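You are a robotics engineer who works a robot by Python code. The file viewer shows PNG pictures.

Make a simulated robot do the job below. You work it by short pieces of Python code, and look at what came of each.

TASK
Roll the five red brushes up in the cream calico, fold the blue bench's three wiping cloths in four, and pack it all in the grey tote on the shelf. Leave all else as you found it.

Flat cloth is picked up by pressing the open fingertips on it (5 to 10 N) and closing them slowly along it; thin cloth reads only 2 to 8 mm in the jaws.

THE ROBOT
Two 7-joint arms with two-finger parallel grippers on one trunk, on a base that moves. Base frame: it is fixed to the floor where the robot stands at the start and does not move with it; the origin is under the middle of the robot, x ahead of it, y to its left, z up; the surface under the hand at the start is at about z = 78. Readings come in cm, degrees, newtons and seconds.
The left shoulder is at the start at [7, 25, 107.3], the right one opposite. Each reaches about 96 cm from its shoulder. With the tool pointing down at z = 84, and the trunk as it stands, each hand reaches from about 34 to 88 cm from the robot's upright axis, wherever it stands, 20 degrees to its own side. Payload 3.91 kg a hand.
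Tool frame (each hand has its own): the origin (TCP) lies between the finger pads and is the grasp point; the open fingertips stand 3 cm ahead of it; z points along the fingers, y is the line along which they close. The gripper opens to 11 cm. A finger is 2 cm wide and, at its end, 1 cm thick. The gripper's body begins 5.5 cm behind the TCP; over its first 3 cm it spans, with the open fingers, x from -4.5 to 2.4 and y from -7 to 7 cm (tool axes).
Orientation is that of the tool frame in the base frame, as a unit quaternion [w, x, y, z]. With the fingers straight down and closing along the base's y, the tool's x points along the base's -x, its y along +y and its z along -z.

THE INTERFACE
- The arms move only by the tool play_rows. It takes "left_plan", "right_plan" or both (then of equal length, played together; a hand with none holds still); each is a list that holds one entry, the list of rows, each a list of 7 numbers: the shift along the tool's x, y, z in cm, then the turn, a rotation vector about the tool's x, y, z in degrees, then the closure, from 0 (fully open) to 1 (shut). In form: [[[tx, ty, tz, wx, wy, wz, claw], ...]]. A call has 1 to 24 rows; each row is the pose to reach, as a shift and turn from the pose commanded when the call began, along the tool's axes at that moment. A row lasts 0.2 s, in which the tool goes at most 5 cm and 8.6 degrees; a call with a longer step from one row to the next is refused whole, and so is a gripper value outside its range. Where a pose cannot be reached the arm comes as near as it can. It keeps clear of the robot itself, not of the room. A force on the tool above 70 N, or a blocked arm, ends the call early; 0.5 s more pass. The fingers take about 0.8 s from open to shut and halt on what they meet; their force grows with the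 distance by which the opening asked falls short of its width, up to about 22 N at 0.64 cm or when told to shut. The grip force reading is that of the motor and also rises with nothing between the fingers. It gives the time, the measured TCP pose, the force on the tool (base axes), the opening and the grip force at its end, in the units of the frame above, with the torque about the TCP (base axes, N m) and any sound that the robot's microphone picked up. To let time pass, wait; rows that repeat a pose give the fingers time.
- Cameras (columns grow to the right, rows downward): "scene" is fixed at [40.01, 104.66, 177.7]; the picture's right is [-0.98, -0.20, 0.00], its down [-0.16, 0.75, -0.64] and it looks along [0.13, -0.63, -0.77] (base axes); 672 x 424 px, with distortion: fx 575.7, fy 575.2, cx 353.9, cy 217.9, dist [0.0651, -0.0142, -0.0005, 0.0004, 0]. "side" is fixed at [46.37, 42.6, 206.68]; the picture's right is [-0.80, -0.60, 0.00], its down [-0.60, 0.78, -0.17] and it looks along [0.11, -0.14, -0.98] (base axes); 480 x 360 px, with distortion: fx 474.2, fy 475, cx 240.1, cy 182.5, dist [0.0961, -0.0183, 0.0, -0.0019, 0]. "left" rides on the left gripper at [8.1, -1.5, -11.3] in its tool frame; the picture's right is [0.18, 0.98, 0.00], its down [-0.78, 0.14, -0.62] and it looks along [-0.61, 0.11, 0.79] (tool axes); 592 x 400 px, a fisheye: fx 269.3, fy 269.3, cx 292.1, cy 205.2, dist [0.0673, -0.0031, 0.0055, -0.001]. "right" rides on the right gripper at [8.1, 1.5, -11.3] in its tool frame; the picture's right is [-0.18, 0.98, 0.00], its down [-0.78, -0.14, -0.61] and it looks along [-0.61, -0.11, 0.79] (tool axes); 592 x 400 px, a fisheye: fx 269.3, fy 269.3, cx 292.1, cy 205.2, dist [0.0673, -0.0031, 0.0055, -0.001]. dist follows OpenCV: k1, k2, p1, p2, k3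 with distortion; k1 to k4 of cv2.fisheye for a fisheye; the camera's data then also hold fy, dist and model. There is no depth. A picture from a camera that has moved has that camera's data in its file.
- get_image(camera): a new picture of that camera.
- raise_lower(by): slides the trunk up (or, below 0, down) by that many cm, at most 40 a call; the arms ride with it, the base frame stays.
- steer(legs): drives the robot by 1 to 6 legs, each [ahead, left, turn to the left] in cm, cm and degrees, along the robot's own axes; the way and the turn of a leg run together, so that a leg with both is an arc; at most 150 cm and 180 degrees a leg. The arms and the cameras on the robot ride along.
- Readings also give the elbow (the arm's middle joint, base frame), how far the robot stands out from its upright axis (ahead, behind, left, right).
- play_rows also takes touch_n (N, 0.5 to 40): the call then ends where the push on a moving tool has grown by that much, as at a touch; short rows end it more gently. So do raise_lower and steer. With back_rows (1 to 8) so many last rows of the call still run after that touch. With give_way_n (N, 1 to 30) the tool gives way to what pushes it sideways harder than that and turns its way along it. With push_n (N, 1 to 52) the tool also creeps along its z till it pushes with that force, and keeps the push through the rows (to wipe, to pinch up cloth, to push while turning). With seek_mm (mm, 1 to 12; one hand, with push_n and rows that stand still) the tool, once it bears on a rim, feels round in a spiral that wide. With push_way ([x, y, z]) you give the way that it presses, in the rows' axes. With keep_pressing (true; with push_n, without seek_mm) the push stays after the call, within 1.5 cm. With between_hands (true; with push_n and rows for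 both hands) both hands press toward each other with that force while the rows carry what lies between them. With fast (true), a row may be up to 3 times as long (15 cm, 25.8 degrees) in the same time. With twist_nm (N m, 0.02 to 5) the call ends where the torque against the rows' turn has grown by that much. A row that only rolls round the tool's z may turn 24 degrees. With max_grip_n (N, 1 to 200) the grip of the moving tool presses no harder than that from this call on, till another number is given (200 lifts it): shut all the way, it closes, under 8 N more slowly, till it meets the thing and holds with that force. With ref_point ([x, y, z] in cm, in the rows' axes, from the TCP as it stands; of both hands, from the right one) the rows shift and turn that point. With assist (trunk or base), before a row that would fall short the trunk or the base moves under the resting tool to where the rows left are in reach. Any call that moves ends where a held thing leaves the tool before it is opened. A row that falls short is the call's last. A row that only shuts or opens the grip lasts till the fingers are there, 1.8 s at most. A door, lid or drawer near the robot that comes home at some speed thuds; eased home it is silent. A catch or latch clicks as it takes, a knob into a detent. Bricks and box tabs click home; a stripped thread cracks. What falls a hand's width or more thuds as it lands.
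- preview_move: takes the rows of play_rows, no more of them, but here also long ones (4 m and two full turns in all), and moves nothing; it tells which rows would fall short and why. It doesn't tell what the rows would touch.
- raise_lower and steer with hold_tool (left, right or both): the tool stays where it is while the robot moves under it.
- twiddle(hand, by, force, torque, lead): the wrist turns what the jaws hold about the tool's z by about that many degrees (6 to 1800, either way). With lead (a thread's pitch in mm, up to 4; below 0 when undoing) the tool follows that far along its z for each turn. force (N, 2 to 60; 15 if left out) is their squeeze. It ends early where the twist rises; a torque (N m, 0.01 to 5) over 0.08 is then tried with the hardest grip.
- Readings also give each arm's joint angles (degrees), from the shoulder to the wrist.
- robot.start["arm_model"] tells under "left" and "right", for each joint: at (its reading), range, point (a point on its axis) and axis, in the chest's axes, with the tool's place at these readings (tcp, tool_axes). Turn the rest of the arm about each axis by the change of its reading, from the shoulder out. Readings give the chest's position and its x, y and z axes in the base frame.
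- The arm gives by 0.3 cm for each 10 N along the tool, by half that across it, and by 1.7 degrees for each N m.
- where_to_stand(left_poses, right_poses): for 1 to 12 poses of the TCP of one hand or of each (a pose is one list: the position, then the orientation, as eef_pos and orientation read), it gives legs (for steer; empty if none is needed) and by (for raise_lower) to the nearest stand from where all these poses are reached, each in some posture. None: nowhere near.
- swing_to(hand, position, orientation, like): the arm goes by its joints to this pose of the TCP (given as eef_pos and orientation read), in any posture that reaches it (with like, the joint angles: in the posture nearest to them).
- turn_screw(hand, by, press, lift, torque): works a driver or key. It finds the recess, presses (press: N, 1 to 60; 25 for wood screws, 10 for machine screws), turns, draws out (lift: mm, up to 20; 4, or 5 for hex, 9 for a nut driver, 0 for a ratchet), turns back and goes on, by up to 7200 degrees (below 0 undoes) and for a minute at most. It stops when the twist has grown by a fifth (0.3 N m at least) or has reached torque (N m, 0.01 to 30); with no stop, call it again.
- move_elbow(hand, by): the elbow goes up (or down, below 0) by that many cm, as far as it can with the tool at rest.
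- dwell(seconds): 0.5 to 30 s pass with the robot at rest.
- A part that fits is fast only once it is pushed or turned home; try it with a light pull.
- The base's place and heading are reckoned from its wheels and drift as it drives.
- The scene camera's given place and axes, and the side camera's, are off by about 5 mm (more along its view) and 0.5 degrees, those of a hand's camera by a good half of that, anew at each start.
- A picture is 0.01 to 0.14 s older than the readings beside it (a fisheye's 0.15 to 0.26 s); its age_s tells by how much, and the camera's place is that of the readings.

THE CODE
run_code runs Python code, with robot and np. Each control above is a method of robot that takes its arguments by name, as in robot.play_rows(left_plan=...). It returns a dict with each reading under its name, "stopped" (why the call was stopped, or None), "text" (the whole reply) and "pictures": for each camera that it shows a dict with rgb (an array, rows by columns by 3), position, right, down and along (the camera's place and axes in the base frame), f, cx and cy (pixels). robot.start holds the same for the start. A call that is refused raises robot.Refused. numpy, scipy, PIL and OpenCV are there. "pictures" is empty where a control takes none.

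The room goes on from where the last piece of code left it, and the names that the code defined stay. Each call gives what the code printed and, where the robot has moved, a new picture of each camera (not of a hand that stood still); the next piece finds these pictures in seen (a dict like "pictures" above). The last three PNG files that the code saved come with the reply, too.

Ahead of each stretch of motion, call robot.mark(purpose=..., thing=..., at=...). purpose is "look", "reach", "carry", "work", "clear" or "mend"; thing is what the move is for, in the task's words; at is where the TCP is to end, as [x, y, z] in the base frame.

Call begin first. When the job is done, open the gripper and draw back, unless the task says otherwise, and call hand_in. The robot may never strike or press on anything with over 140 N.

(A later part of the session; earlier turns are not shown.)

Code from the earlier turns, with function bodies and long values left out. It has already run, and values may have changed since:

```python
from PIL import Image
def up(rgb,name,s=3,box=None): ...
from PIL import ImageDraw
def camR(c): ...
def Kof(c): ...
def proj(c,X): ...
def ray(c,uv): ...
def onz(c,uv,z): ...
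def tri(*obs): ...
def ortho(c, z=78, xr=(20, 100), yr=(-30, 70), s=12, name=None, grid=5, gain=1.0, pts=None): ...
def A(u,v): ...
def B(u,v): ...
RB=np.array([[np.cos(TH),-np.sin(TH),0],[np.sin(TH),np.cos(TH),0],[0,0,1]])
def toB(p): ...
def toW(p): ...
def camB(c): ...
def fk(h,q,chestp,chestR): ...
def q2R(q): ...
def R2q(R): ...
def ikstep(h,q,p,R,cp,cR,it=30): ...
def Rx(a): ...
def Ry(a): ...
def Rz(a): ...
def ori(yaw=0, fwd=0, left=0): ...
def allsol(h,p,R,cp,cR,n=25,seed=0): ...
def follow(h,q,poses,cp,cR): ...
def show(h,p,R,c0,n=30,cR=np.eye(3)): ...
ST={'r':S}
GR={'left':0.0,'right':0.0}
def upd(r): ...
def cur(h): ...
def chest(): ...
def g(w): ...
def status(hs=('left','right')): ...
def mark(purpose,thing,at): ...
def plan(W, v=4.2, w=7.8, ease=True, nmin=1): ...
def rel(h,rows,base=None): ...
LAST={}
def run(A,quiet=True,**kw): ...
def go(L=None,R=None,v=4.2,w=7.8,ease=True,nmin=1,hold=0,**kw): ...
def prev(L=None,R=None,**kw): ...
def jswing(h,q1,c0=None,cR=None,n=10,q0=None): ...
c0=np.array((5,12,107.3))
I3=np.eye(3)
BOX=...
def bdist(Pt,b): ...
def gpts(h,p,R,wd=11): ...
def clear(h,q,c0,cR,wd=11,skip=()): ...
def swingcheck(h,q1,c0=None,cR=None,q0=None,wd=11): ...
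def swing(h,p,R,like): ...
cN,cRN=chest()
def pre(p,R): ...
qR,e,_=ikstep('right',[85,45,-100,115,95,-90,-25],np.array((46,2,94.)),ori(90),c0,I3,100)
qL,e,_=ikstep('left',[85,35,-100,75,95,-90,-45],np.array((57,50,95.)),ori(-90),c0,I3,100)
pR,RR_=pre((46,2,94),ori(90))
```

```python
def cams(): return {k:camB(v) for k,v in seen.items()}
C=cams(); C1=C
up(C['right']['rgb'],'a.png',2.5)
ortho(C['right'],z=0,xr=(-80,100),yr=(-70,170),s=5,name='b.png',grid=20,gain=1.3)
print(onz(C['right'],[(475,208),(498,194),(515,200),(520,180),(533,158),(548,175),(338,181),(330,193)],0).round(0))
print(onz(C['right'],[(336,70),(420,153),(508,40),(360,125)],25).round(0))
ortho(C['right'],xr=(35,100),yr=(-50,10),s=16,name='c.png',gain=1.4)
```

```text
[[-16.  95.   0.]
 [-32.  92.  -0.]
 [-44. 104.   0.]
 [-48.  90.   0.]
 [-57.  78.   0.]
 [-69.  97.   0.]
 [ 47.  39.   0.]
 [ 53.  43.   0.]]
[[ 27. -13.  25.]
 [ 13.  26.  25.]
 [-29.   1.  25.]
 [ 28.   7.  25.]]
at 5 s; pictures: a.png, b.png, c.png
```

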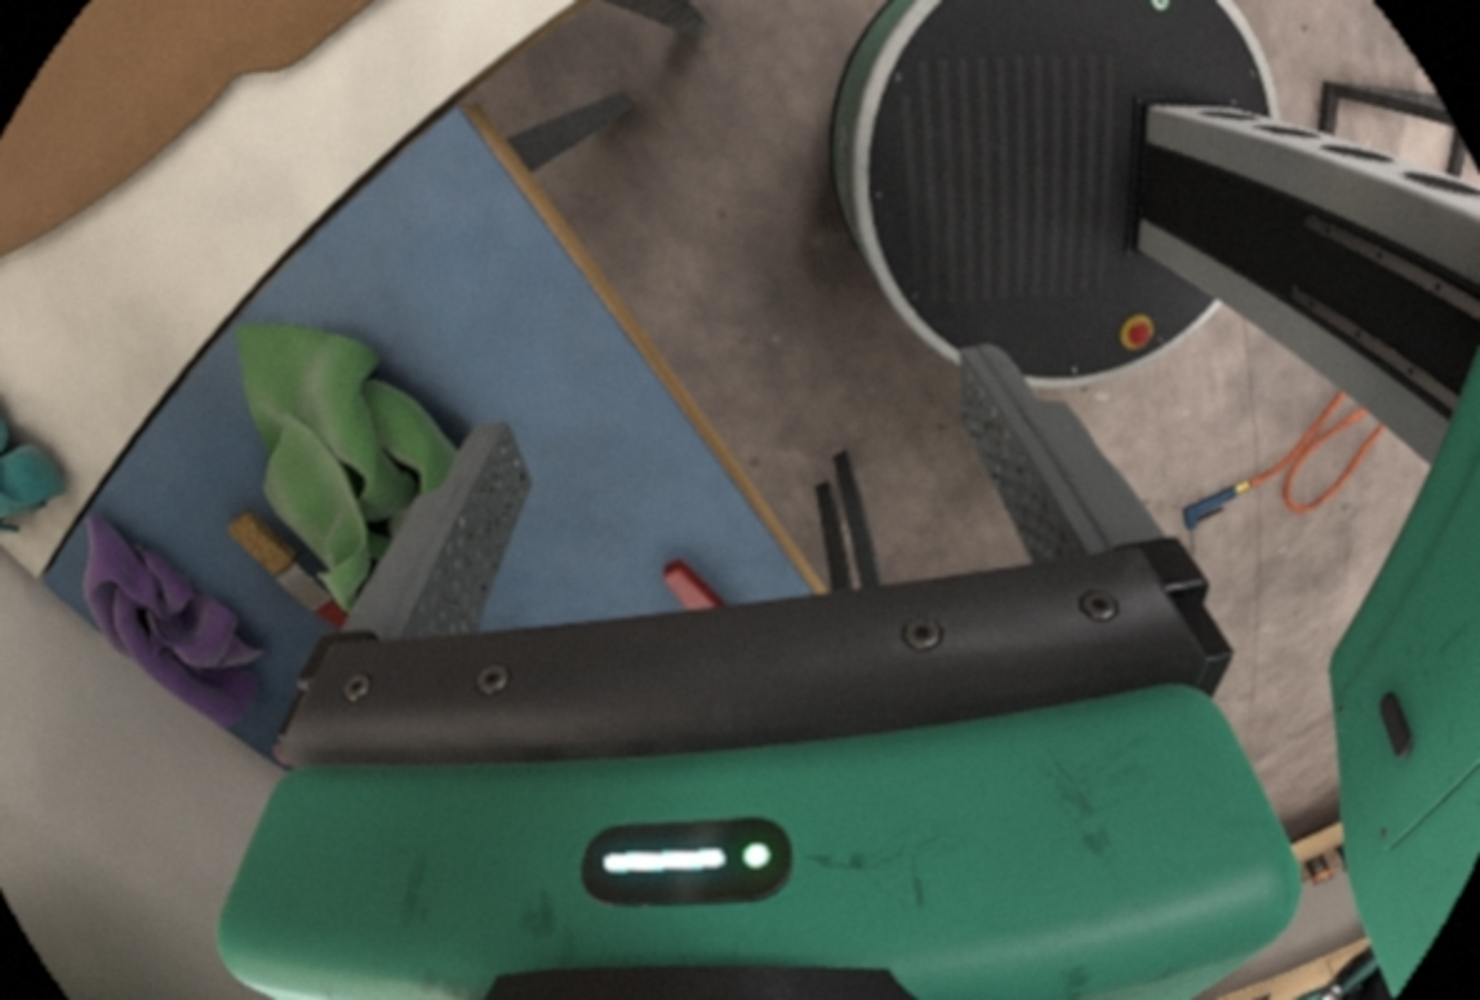

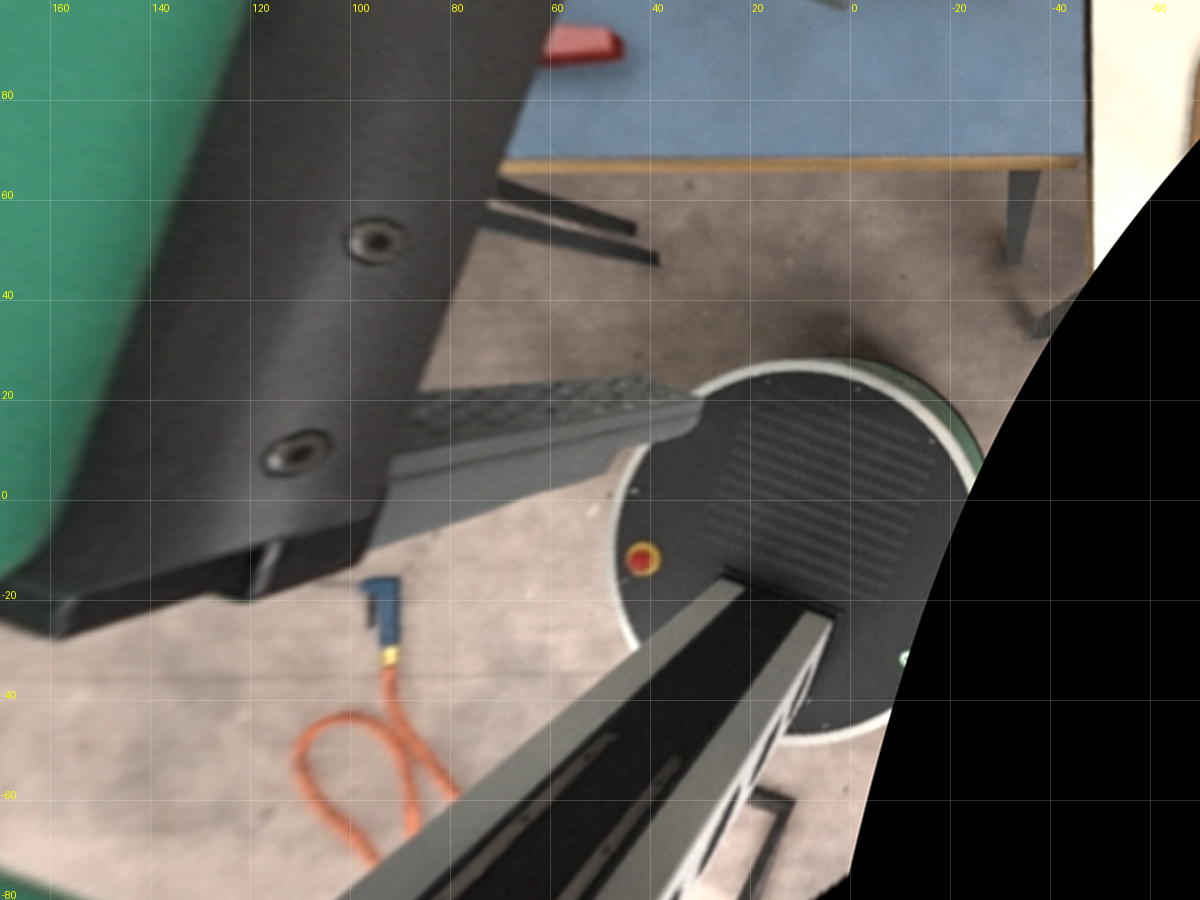

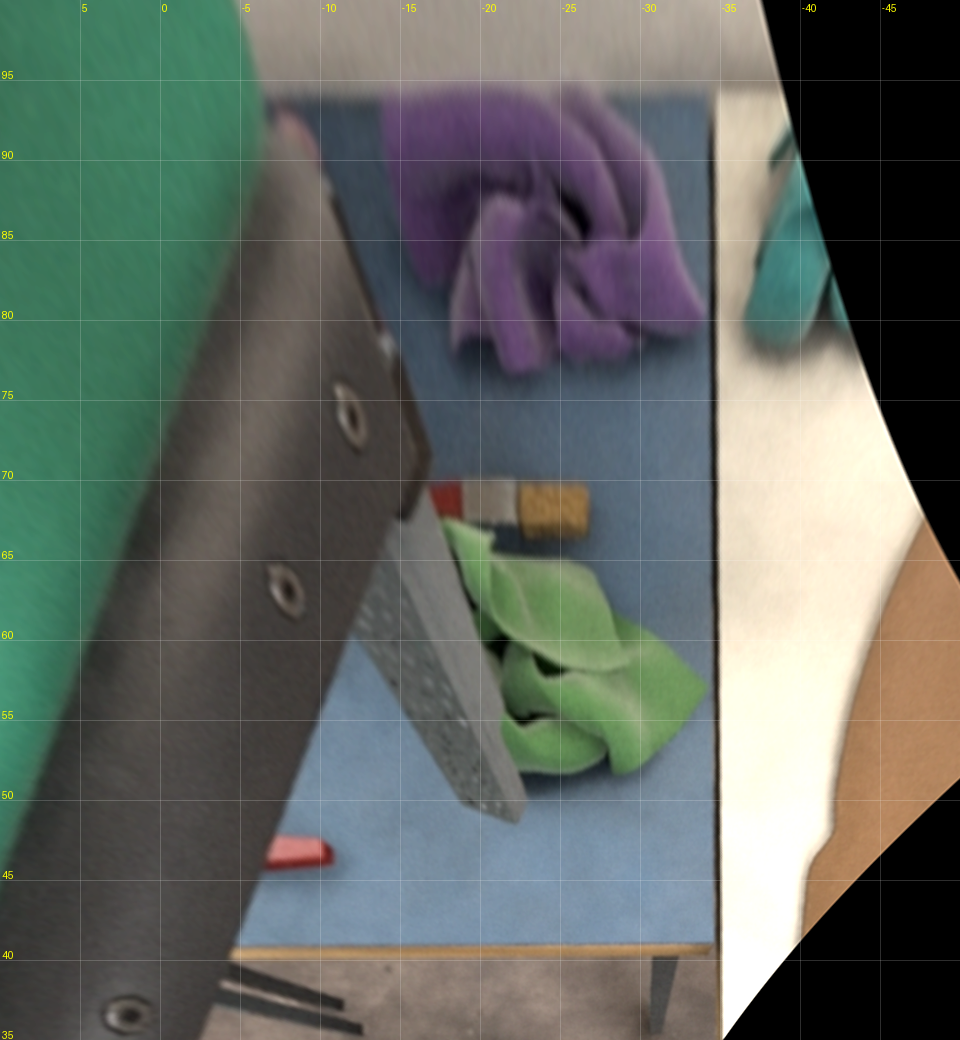

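```python
mark('reach','red brushes',(46,2,94))
r=upd(robot.steer(legs=[[2.6,12.4,19.8]])); print(r['robot x, y, heading'],r['stopped']); status()
cN,cRN=chest()
qL,e,_=ikstep('left',[85,35,-100,75,95,-90,-45],np.array((57,50,95.)),ori(-90),cN,cRN,100); swingcheck('left',qL)
if not r['stopped']:
    mark('reach','red brushes',(57,50,95))
    swing('left',(57,50,95),ori(-90),qL); status()
```

```text
[0.22, 12.47, 20.0] None
left p [44.73 68.46 95.83] z [-0.  0. -1.] x [-1.  0.  0.] w 11.0 gf 0.0 F [-0.3 -0.2  0. ] q [ -50   83   66  113   91 -106   17] elb [ 10.  77. 105.]
right p [46.09  1.81 93.94] z [-0.01 -0.   -1.  ] x [-0. -1.  0.] w 11.0 gf 0.0 F [-0.  -0.1 -0.3] q [ 98  36 -88 128  99 -91   2] elb [ 45. -35. 112.]
t 7.6 stopped None chest [  5.1  11.9 107.3]
left [102.  68. -94. 110.  96. -95. -48.] dev 5.2 sink 4.7 {'brown': 3.2}
[]
left p [57.06 49.99 94.97] z [-0. -0. -1.] x [ 0.  1. -0.] w 11.0 gf 0.1 F [-0.6 -0.5 -0.1] q [ 99  69 -91 110  96 -96 -48] elb [ 28.  73. 110.]
right p [46.09  1.84 93.94] z [-0. -0. -1.] x [-0. -1.  0.] w 11.0 gf 0.0 F [ 0.1 -0.1 -0.2] q [ 98  36 -88 128  99 -91   2] elb [ 45. -35. 112.]
t 14.9 stopped None chest [  5.1  11.9 107.3]
at 15 s; pictures: scene, right, left, side
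```

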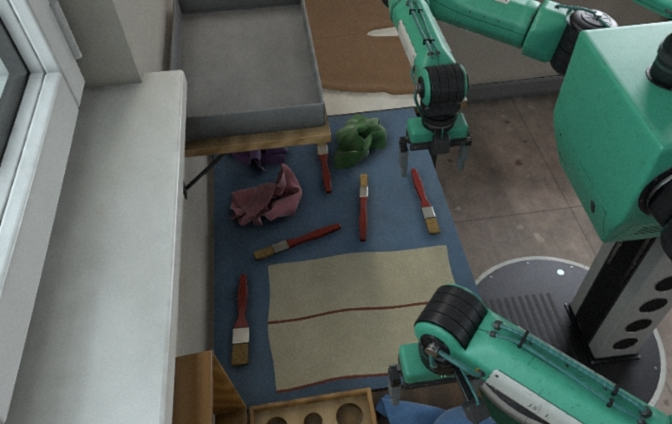

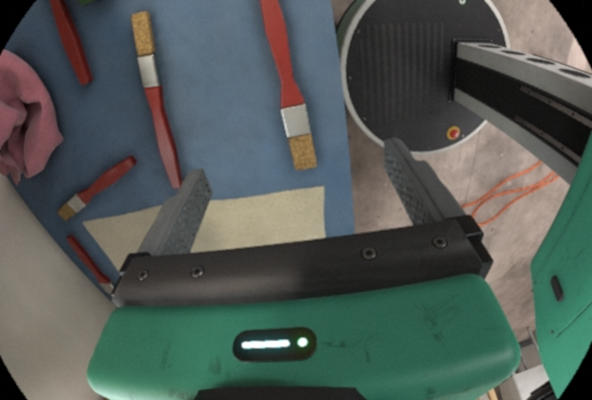

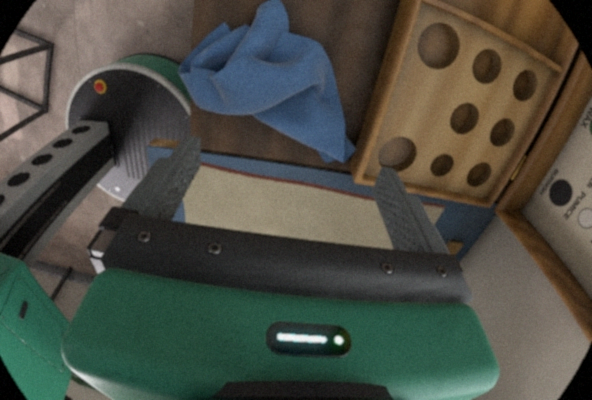

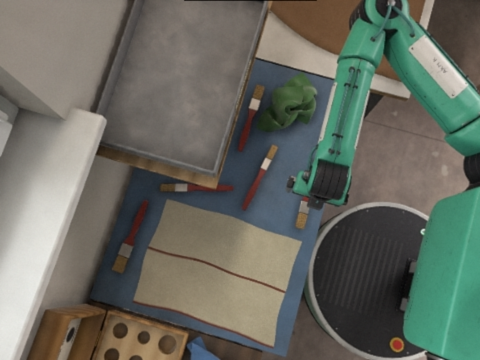

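```python
C=cams(); C2=C
def tips(h,c,wd=None,pose=None):
    p,R=pose or cur(h); wd=ST['r'][h+'_gripper_width'] if wd is None else wd
    L=np.array([(x,s*(wd/2+t),3) for s in(-1,1) for t in(0,1) for x in(-1,1)])
    return proj(c,L@R.T+p)
def crop(c,box,s,name=None,pts=None,gain=1.0,ticks=True):
    a=np.clip(np.asarray(c['rgb']).astype(float)*gain,0,255).astype(np.uint8)
    im=Image.fromarray(a).crop(box); im=im.resize((int(im.width*s),int(im.height*s)),Image.BICUBIC); d=ImageDraw.Draw(im,'RGBA')
    st=10 if s>=5 else 20
    if ticks:
        for x in range(int(np.ceil(box[0]/st)*st),box[2],st):
            X=(x-box[0]+.5)*s; d.line([(X,0),(X,im.height)],fill=(255,255,255,28)); d.text((X+2,1),str(x),fill=(255,255,0,255))
        for y in range(int(np.ceil(box[1]/st)*st),box[3],st):
            Y=(y-box[1]+.5)*s; d.line([(0,Y),(im.width,Y)],fill=(255,255,255,28)); d.text((1,Y-11),str(y),fill=(255,255,0,255))
    if pts is not None:
        for u,v in np.reshape(pts,(-1,2)):
            X=(u-box[0]+.5)*s; Y=(v-box[1]+.5)*s; d.ellipse([X-2.5,Y-2.5,X+2.5,Y+2.5],fill=(0,255,255,255))
    if name: im.save(name)
    return im
def hcat(ims,name):
    W=sum(i.width for i in ims); H=max(i.height for i in ims); o=Image.new('RGB',(W,H)); x=0
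    for i in ims: o.paste(i,(x,0)); x+=i.width
    o.save(name); return o
def vcat(ims,name):
    W=max(i.width for i in ims); H=sum(i.height for i in ims); o=Image.new('RGB',(W,H)); y=0
    for i in ims: o.paste(i,(0,y)); y+=i.height
    o.save(name); return o
vcat([crop(C['right'],(160,120,440,220),5,pts=tips('right',C['right'])),crop(C['left'],(160,120,440,220),5,pts=tips('left',C['left']),gain=1.3)],'a.png')
hcat([ortho(C['right'],z=78.8,xr=(38,96),yr=(-16,22),s=17,gain=1.2),ortho(C1['side'],z=78.8,xr=(38,96),yr=(-16,22),s=17,gain=1.3)],'b.png')
hcat([crop(C['scene'],(380,90,500,200),6,pts=tips('right',C['scene']),gain=1.5),crop(C['side'],(270,160,370,240),6,pts=tips('right',C['side']),gain=1.3)],'c.png')
```

```text
at 15 s; pictures: a.png, b.png, c.png
```

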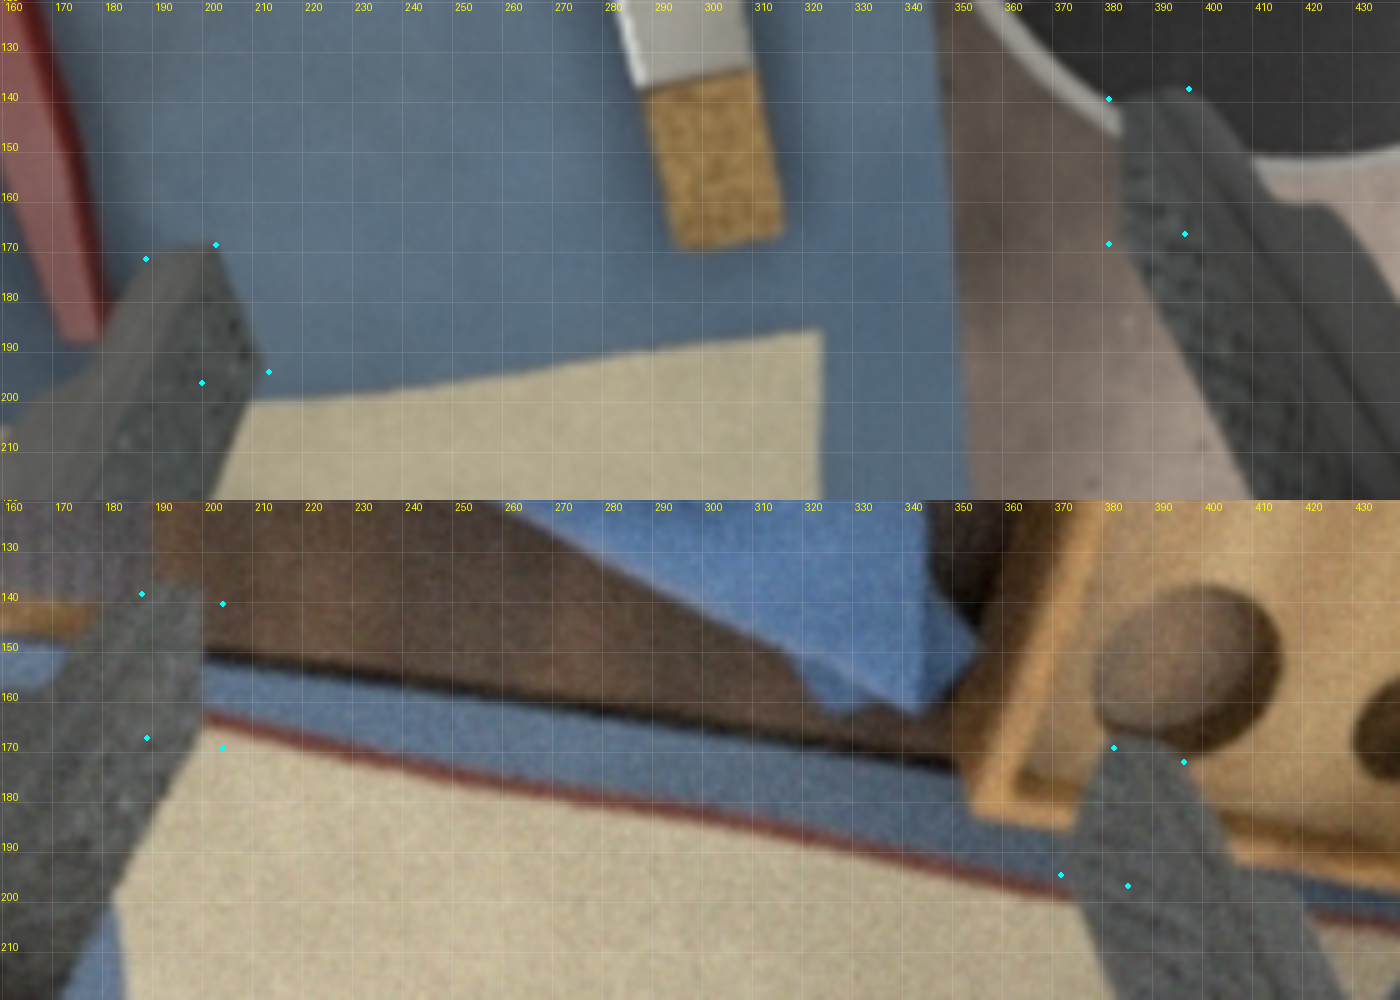

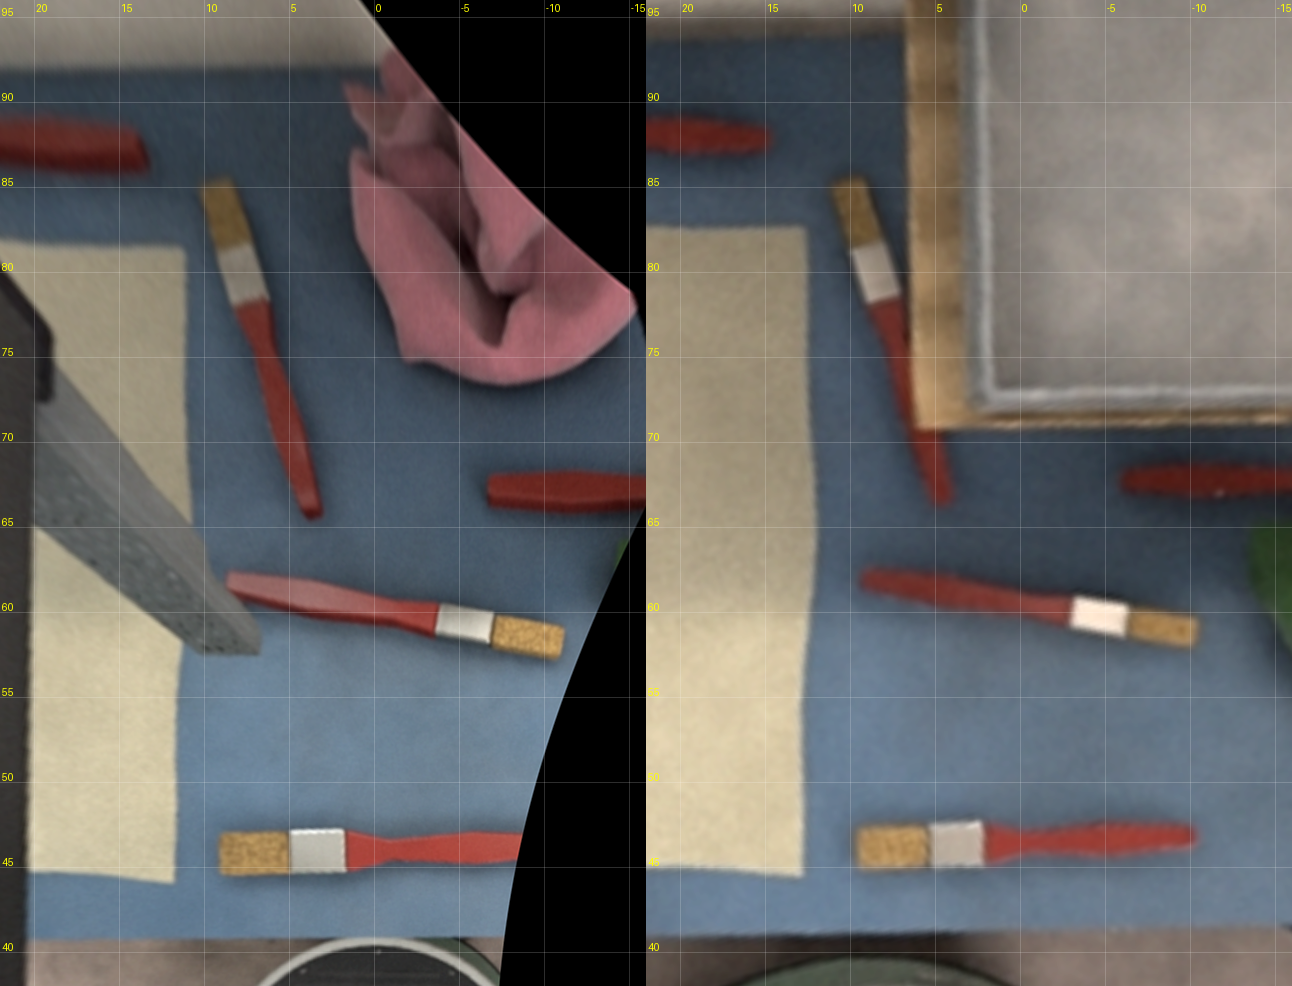

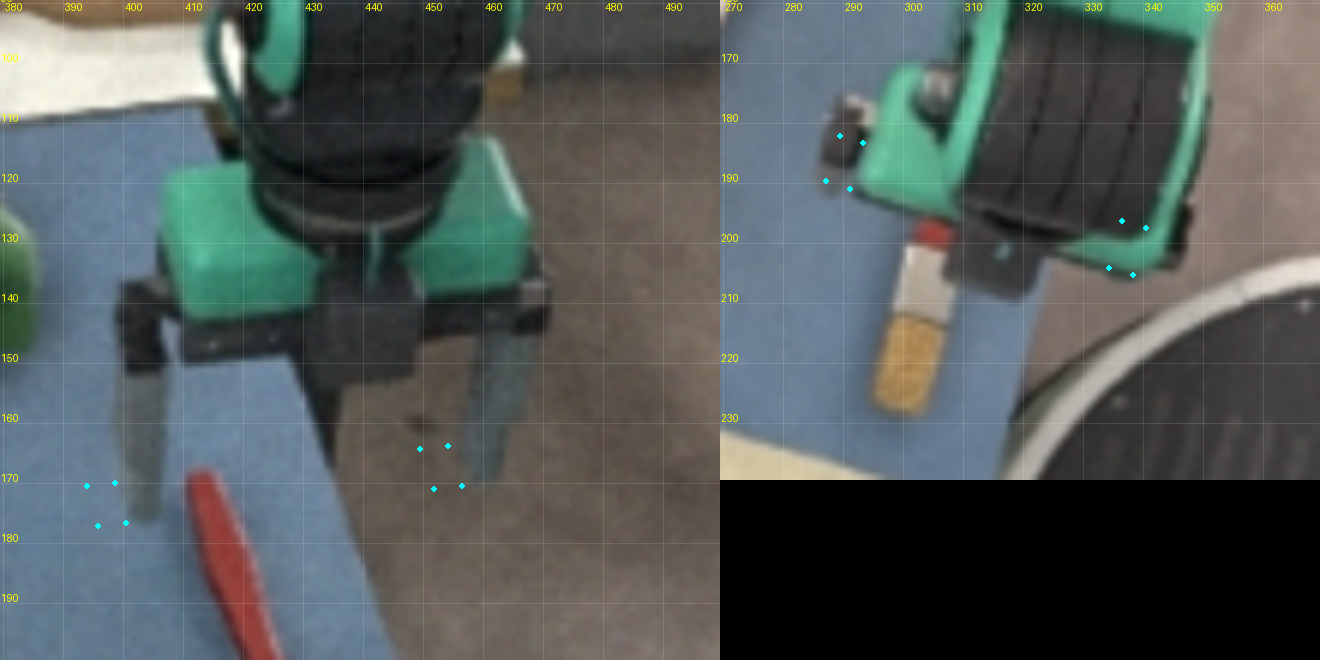

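```python
Lw=[((76,30,91),None,g(7)),((86.5,24.3,86.5),ori(-90),g(5.5))]
Rw=[((46,0,88),ori(91),g(6)),((46.0,-0.7,83),ori(91),g(4.5))]
prev(Lw,Rw)
mark('reach','red brushes',(46,-0.7,83))
go(Lw,Rw); status()
```

```text
11 rows: every row is in reach
  >> left joints allow a turn about the tool's z of: [100.0, -230.0] | right joints allow a turn about the tool's z of: [170.0, -170.0]
left p [86.47 24.41 86.56] z [-0.  0. -1.] x [0. 1. 0.] w 5.4 gf 0.2 F [ 0.1 -0.1  0. ] q [ 90   6 -93  31  93 -88 -64] elb [ 52.  39. 107.]
right p [46.02 -0.71 82.98] z [ 0.  0. -1.] x [ 0.02 -1.   -0.  ] w 4.41 gf 0.1 F [ 0.3  0.3 -0.3] q [ 87  40 -96 130  83 -85  -1] elb [ 44. -38. 106.]
t 18.5 stopped None chest [  5.3  11.7 107.3]
at 19 s; pictures: scene, right, left, side
```

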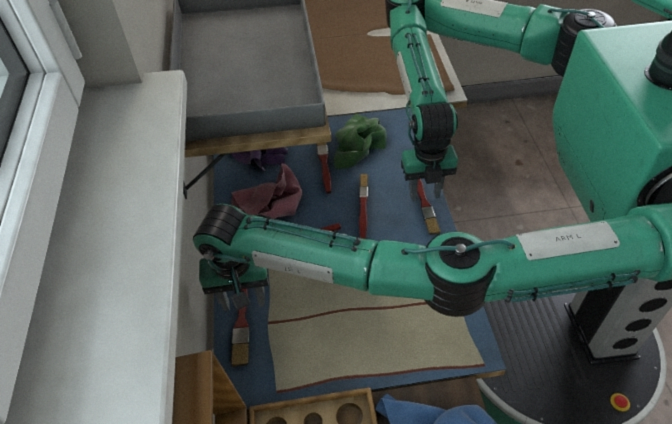

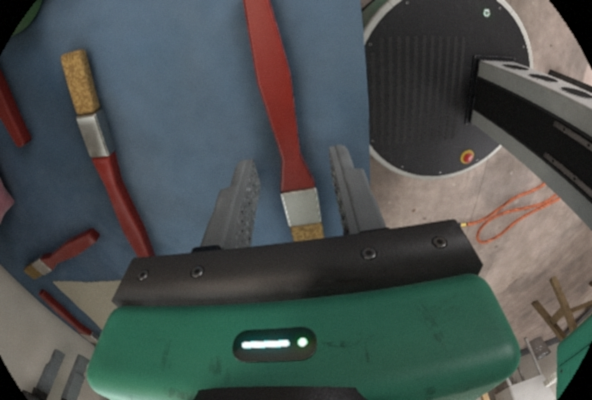

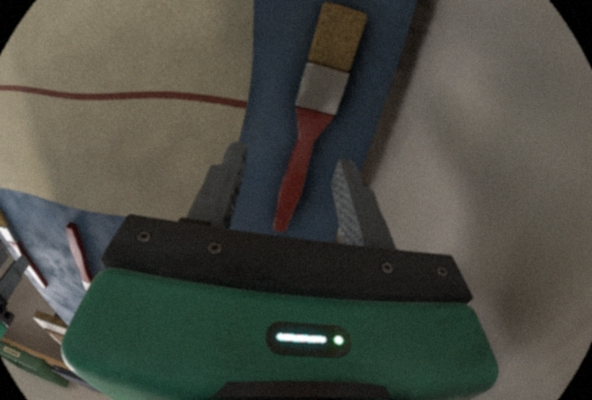

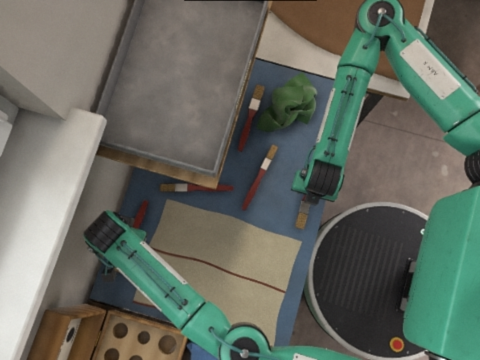

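```python
C=cams(); C3=C
hcat([ortho(C['left'],z=79.2,xr=(78,98),yr=(10,38),s=25,gain=1.6,grid=2),ortho(C['right'],z=79.2,xr=(40,64),yr=(-14,10),s=25,gain=1.2,grid=2)],'a.png')
ortho(C['left'],z=78,xr=(60,98),yr=(8,40),s=25,gain=1.6,grid=2,name='b.png')
up(C['right']['rgb'],'c.png',6,(30,30,330,260))
```

```text
at 19 s; pictures: a.png, b.png, c.png
```

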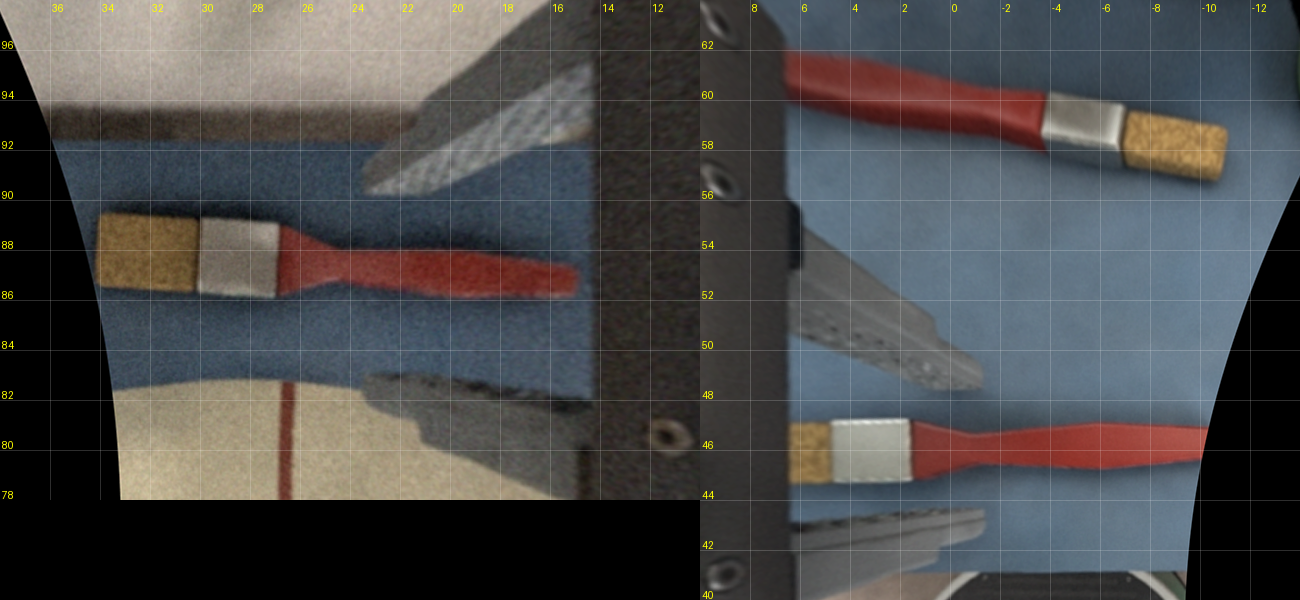

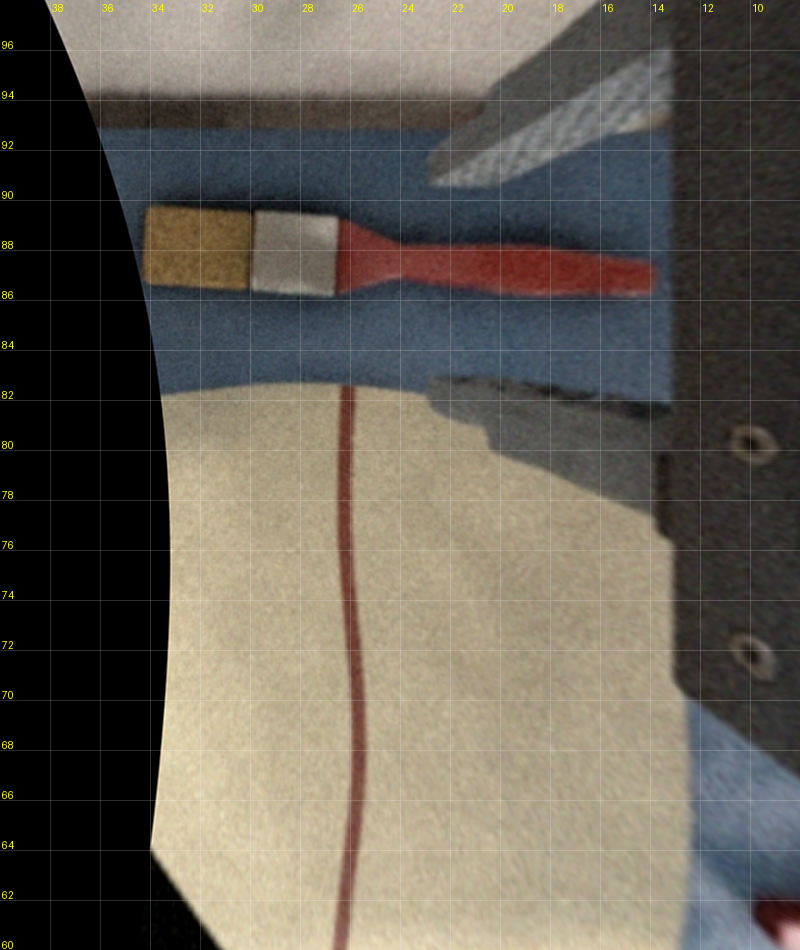

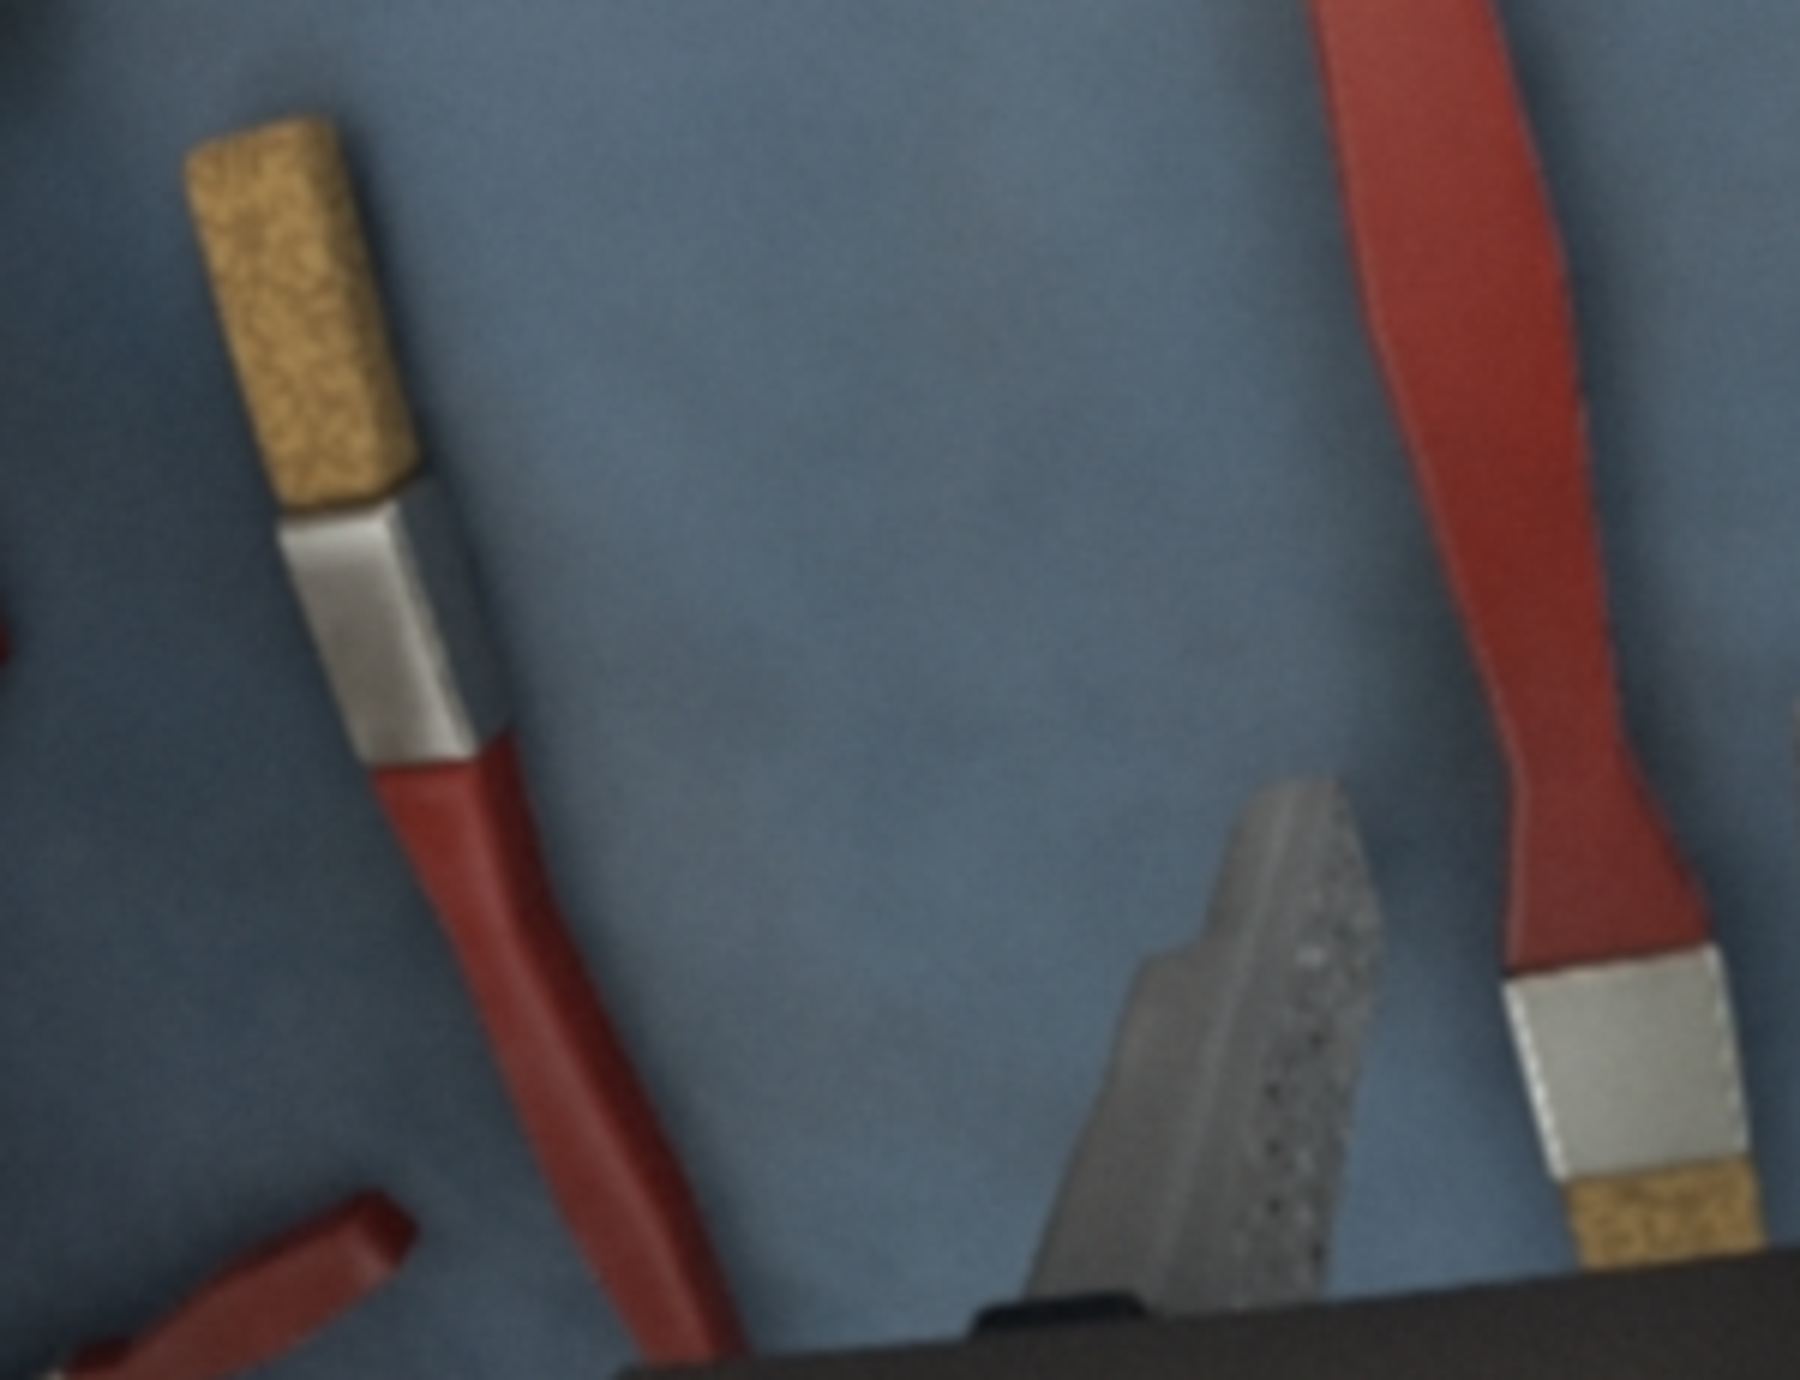

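```python
mark('reach','red brushes',(86.9,24.3,81.25))
go([((86.9,24.3,82.6),ori(-93.6),g(4.4))],v=3)
go([((86.9,24.3,81.25),None,None)],[((46.0,-0.7,81.25),None,None)],v=1.0,touch_n=4); status()
go([(None,None,1.0)],[(None,None,1.0)],ease=False,hold=2,max_grip_n=15); status()
```

```text
>> left joints allow a turn about the tool's z of: [100.0, -240.0]
  >> left joints allow a turn about the tool's z of: [100.0, -240.0] | right joints allow a turn about the tool's z of: [170.0, -170.0]
left p [86.9  24.2  81.17] z [ 0.01 -0.   -1.  ] x [ 0.06  1.   -0.  ] w 4.41 gf 0.1 F [-0.2 -0.2 -0.1] q [ 85   4 -92  27  90 -84 -70] elb [ 52.  37. 104.]
right p [46.   -0.64 81.23] z [ 0.  0. -1.] x [ 0.02 -1.   -0.  ] w 4.41 gf 0.1 F [ 0.1 -0.1 -0.4] q [ 86  40 -98 129  80 -84  -1] elb [ 44. -37. 105.]
t 20.8 stopped None chest [  5.3  11.7 107.3]
  >> left joints allow a turn about the tool's z of: [100.0, -240.0] | right joints allow a turn about the tool's z of: [170.0, -170.0]
left p [86.96 24.26 81.25] z [ 0.  0. -1.] x [0.06 1.   0.  ] w 2.71 gf 14.7 F [-0.1  0.4  0.9] q [ 85   3 -92  26  90 -84 -71] elb [ 52.  37. 104.]
right p [45.99 -0.68 81.27] z [-0.  0. -1.] x [ 0.02 -1.   -0.  ] w 2.29 gf 14.2 F [-0.1 -0.2 -0.1] q [ 86  40 -98 129  81 -84  -1] elb [ 44. -37. 105.]
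t 22.6 stopped None chest [  5.2  11.7 107.3]
at 23 s; pictures: scene, right, left, side
```

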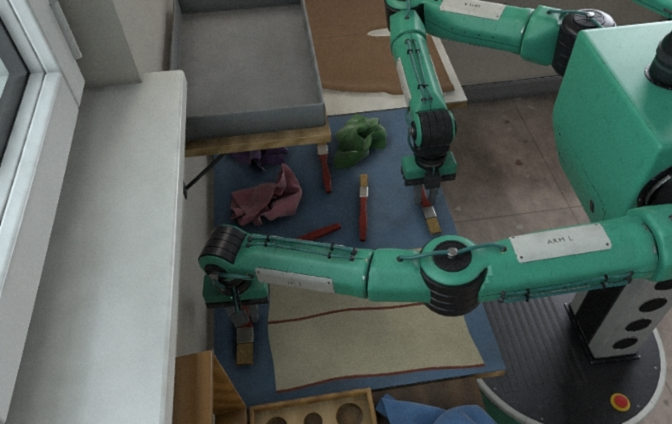

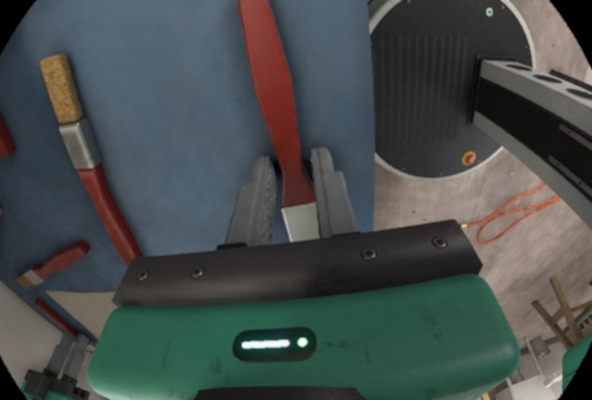

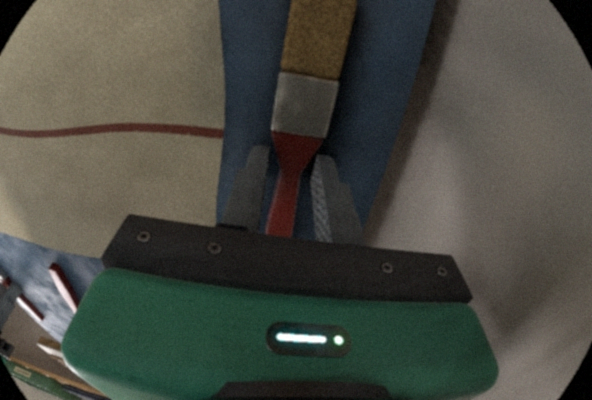

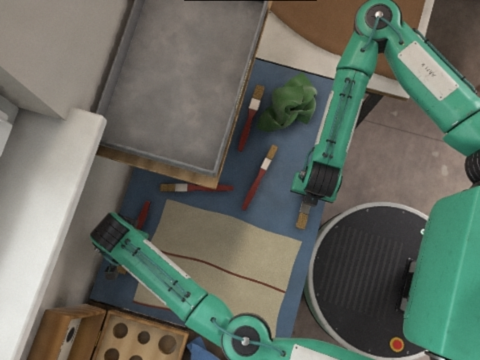

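```python
def run(A,quiet=True,**kw):
    N=len(next(iter(A.values()))); nch=int(np.ceil(N/24)); i=0; base={h:None for h in A}
    for ch in range(nch):
        n=int(np.ceil((N-i)/(nch-ch)))
        r=upd(robot.play_rows(**{h+'_plan':[rel(h,A[h][i:i+n],base[h])] for h in A},**kw)); i+=n
        for h in A: GR[h]=float(A[h][i-1][2]); base[h]=A[h][i-1][:2]
        LAST['r']=r
        extra=[l for l in r['text'].split('\n') if l and not l.startswith(('time_s','left_','right_','trunk travel','robot x','stands out','chest ','left joints allow','right joints allow'))]
        if extra: print('  >>',' | '.join(extra))
        if r['stopped']: break
        if ch<nch-1 and any(np.linalg.norm(cur(h)[0]-base[h][0])>1.5 for h in A): print('fell short, halting'); r['stopped']='short'; break
    return r
mark('carry','red brushes',(69,25.85,81.4))
go([((85.5,24.4,84.5),None),((72,25.7,84.8),ori(-90)),((69,25.85,82.4),None)],[((46.5,0,85),None),((52,5,86),ori(90)),((54,6.5,86),None)],v=3.6)
go([((69,25.85,81.3),None)],v=0.8,touch_n=2.5); status()
```

```text
left p [68.96 25.84 81.24] z [ 0. -0. -1.] x [ 0.  1. -0.] w 2.71 gf 14.3 F [-0.1 -0.1 -0.1] q [ 88  31 -97  88  88 -82 -33] elb [ 47.  56. 106.]
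right p [53.99  6.6  85.95] z [ 0.01 -0.01 -1.  ] x [-0.   -1.    0.01] w 2.29 gf 14.2 F [-0.2 -0.  -0.7] q [ 90  27 -93 112  88 -87  -5] elb [ 48. -30. 107.]
t 26.1 stopped None chest [  5.3  11.7 107.2]
at 26 s; pictures: scene, right, left, side
```

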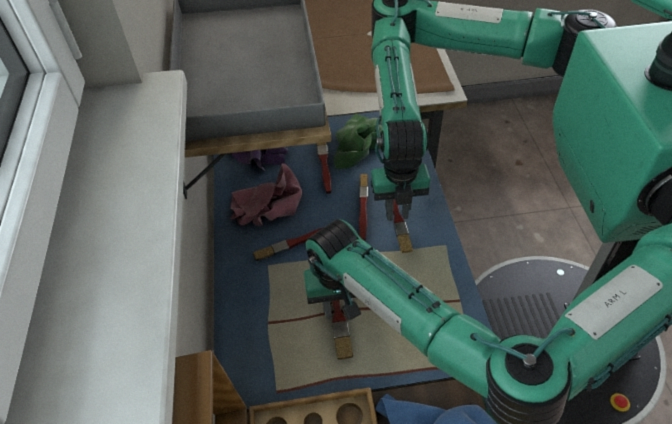

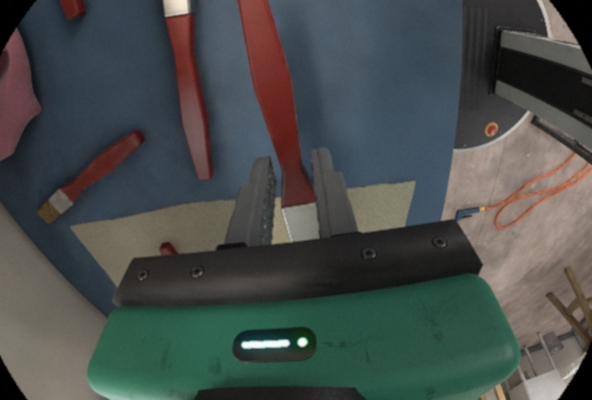

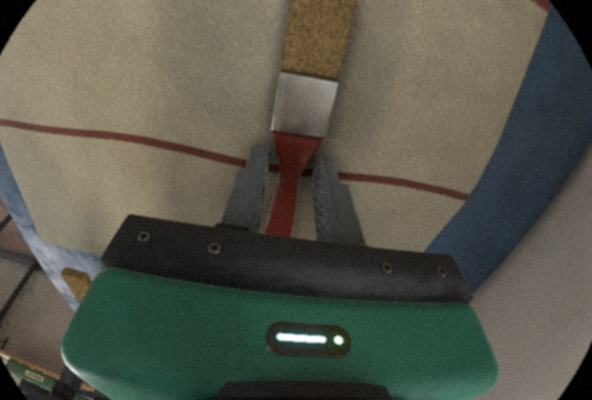

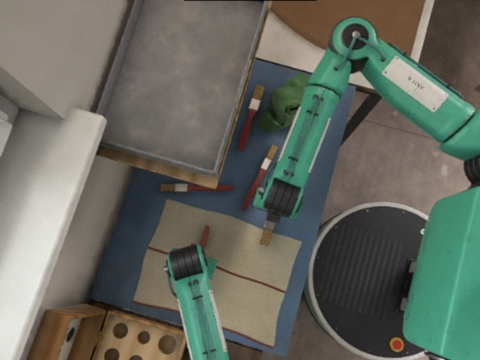

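```python
go([((69,25.85,80.6),None)],v=0.3,touch_n=2.0,ease=False); status(['left'])
zt=cur('left')[0][2]
mark('clear','red brushes',(66,45,92))
go([(None,None,g(4.0))],ease=False,hold=1)
go([((69,25.85,85.5),None),((67,36,91),None),((66,45,92),None)],[(None,None),((57,10,86.5),None),((63,20,86.5),None)],v=4)
mark('carry','red brushes',(66.05,26.1,82.3))
go(None,[((65.8,25.6,85.0),None),((66.05,26.1,83.4),None)],v=3); status()
```

```text
>> stopped in row 3 (left hand): the force on the tool changed by as much as was asked; the commanded pose now lies on the row's line, as far along as the tool got
left p [68.95 25.89 81.19] z [ 0. -0. -1.] x [ 0.  1. -0.] w 2.71 gf 14.6 F [-0.2 -0.2  0.3] q [ 88  31 -96  88  88 -82 -33] elb [ 47.  56. 106.]
t 27.1 stopped stopped in row 3 (left hand): the force on the tool changed by as much as was asked; the commanded pose now lies on the row's line, as far along as the tool got chest [  5.3  11.8 107.2]
left p [65.98 45.   91.99] z [-0. -0. -1.] x [ 0.  1. -0.] w 4.01 gf 0.1 F [ 0.1 -0.   0.2] q [ 96  54 -93  96  94 -92 -48] elb [ 37.  68. 110.]
right p [66.06 26.16 83.37] z [ 0.01 -0.01 -1.  ] x [-0.   -1.    0.01] w 2.29 gf 14.3 F [-0.1 -0.3 -0.2] q [ 88  -5 -94  66  88 -86 -19] elb [ 51.  -8. 105.]
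t 32.0 stopped None chest [  5.3  12.  107.2]
at 32 s; pictures: scene, right, left, side
```

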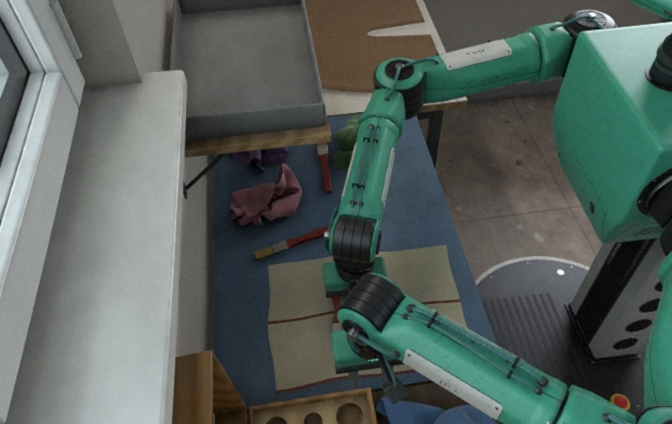

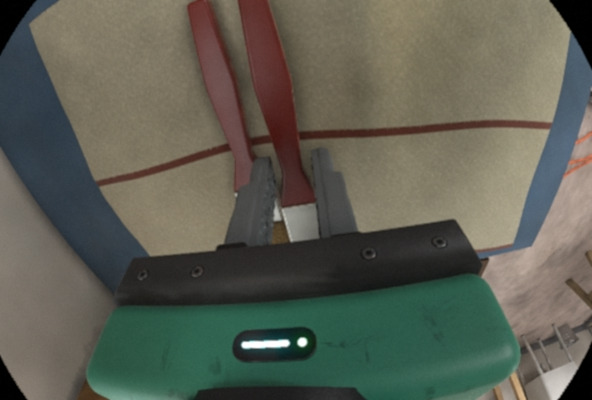

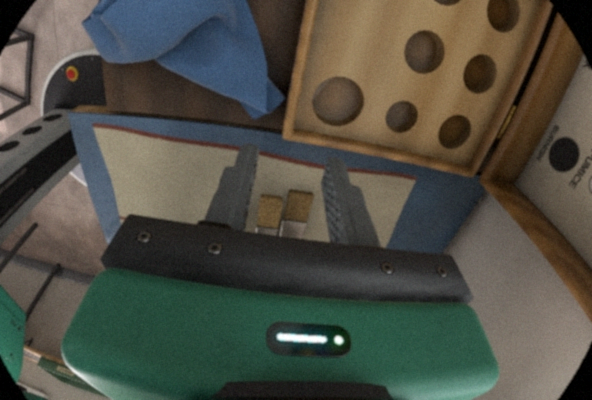

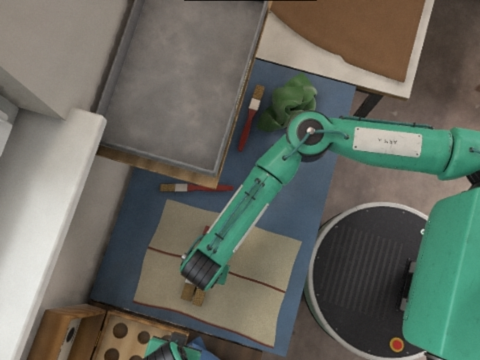

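```python
C=cams(); C4=C
hcat([ortho(C['right'],z=79.3,xr=(58,78),yr=(12,38),s=25,gain=1.4,grid=2),ortho(C['left'],z=79.3,xr=(58,78),yr=(22,46),s=25,gain=1.5,grid=2)],'a.png')
ortho(C['right'],z=78.1,xr=(38,92),yr=(6,48),s=18,gain=1.4,grid=2,name='b.png')
```

```text
at 32 s; pictures: a.png, b.png
```

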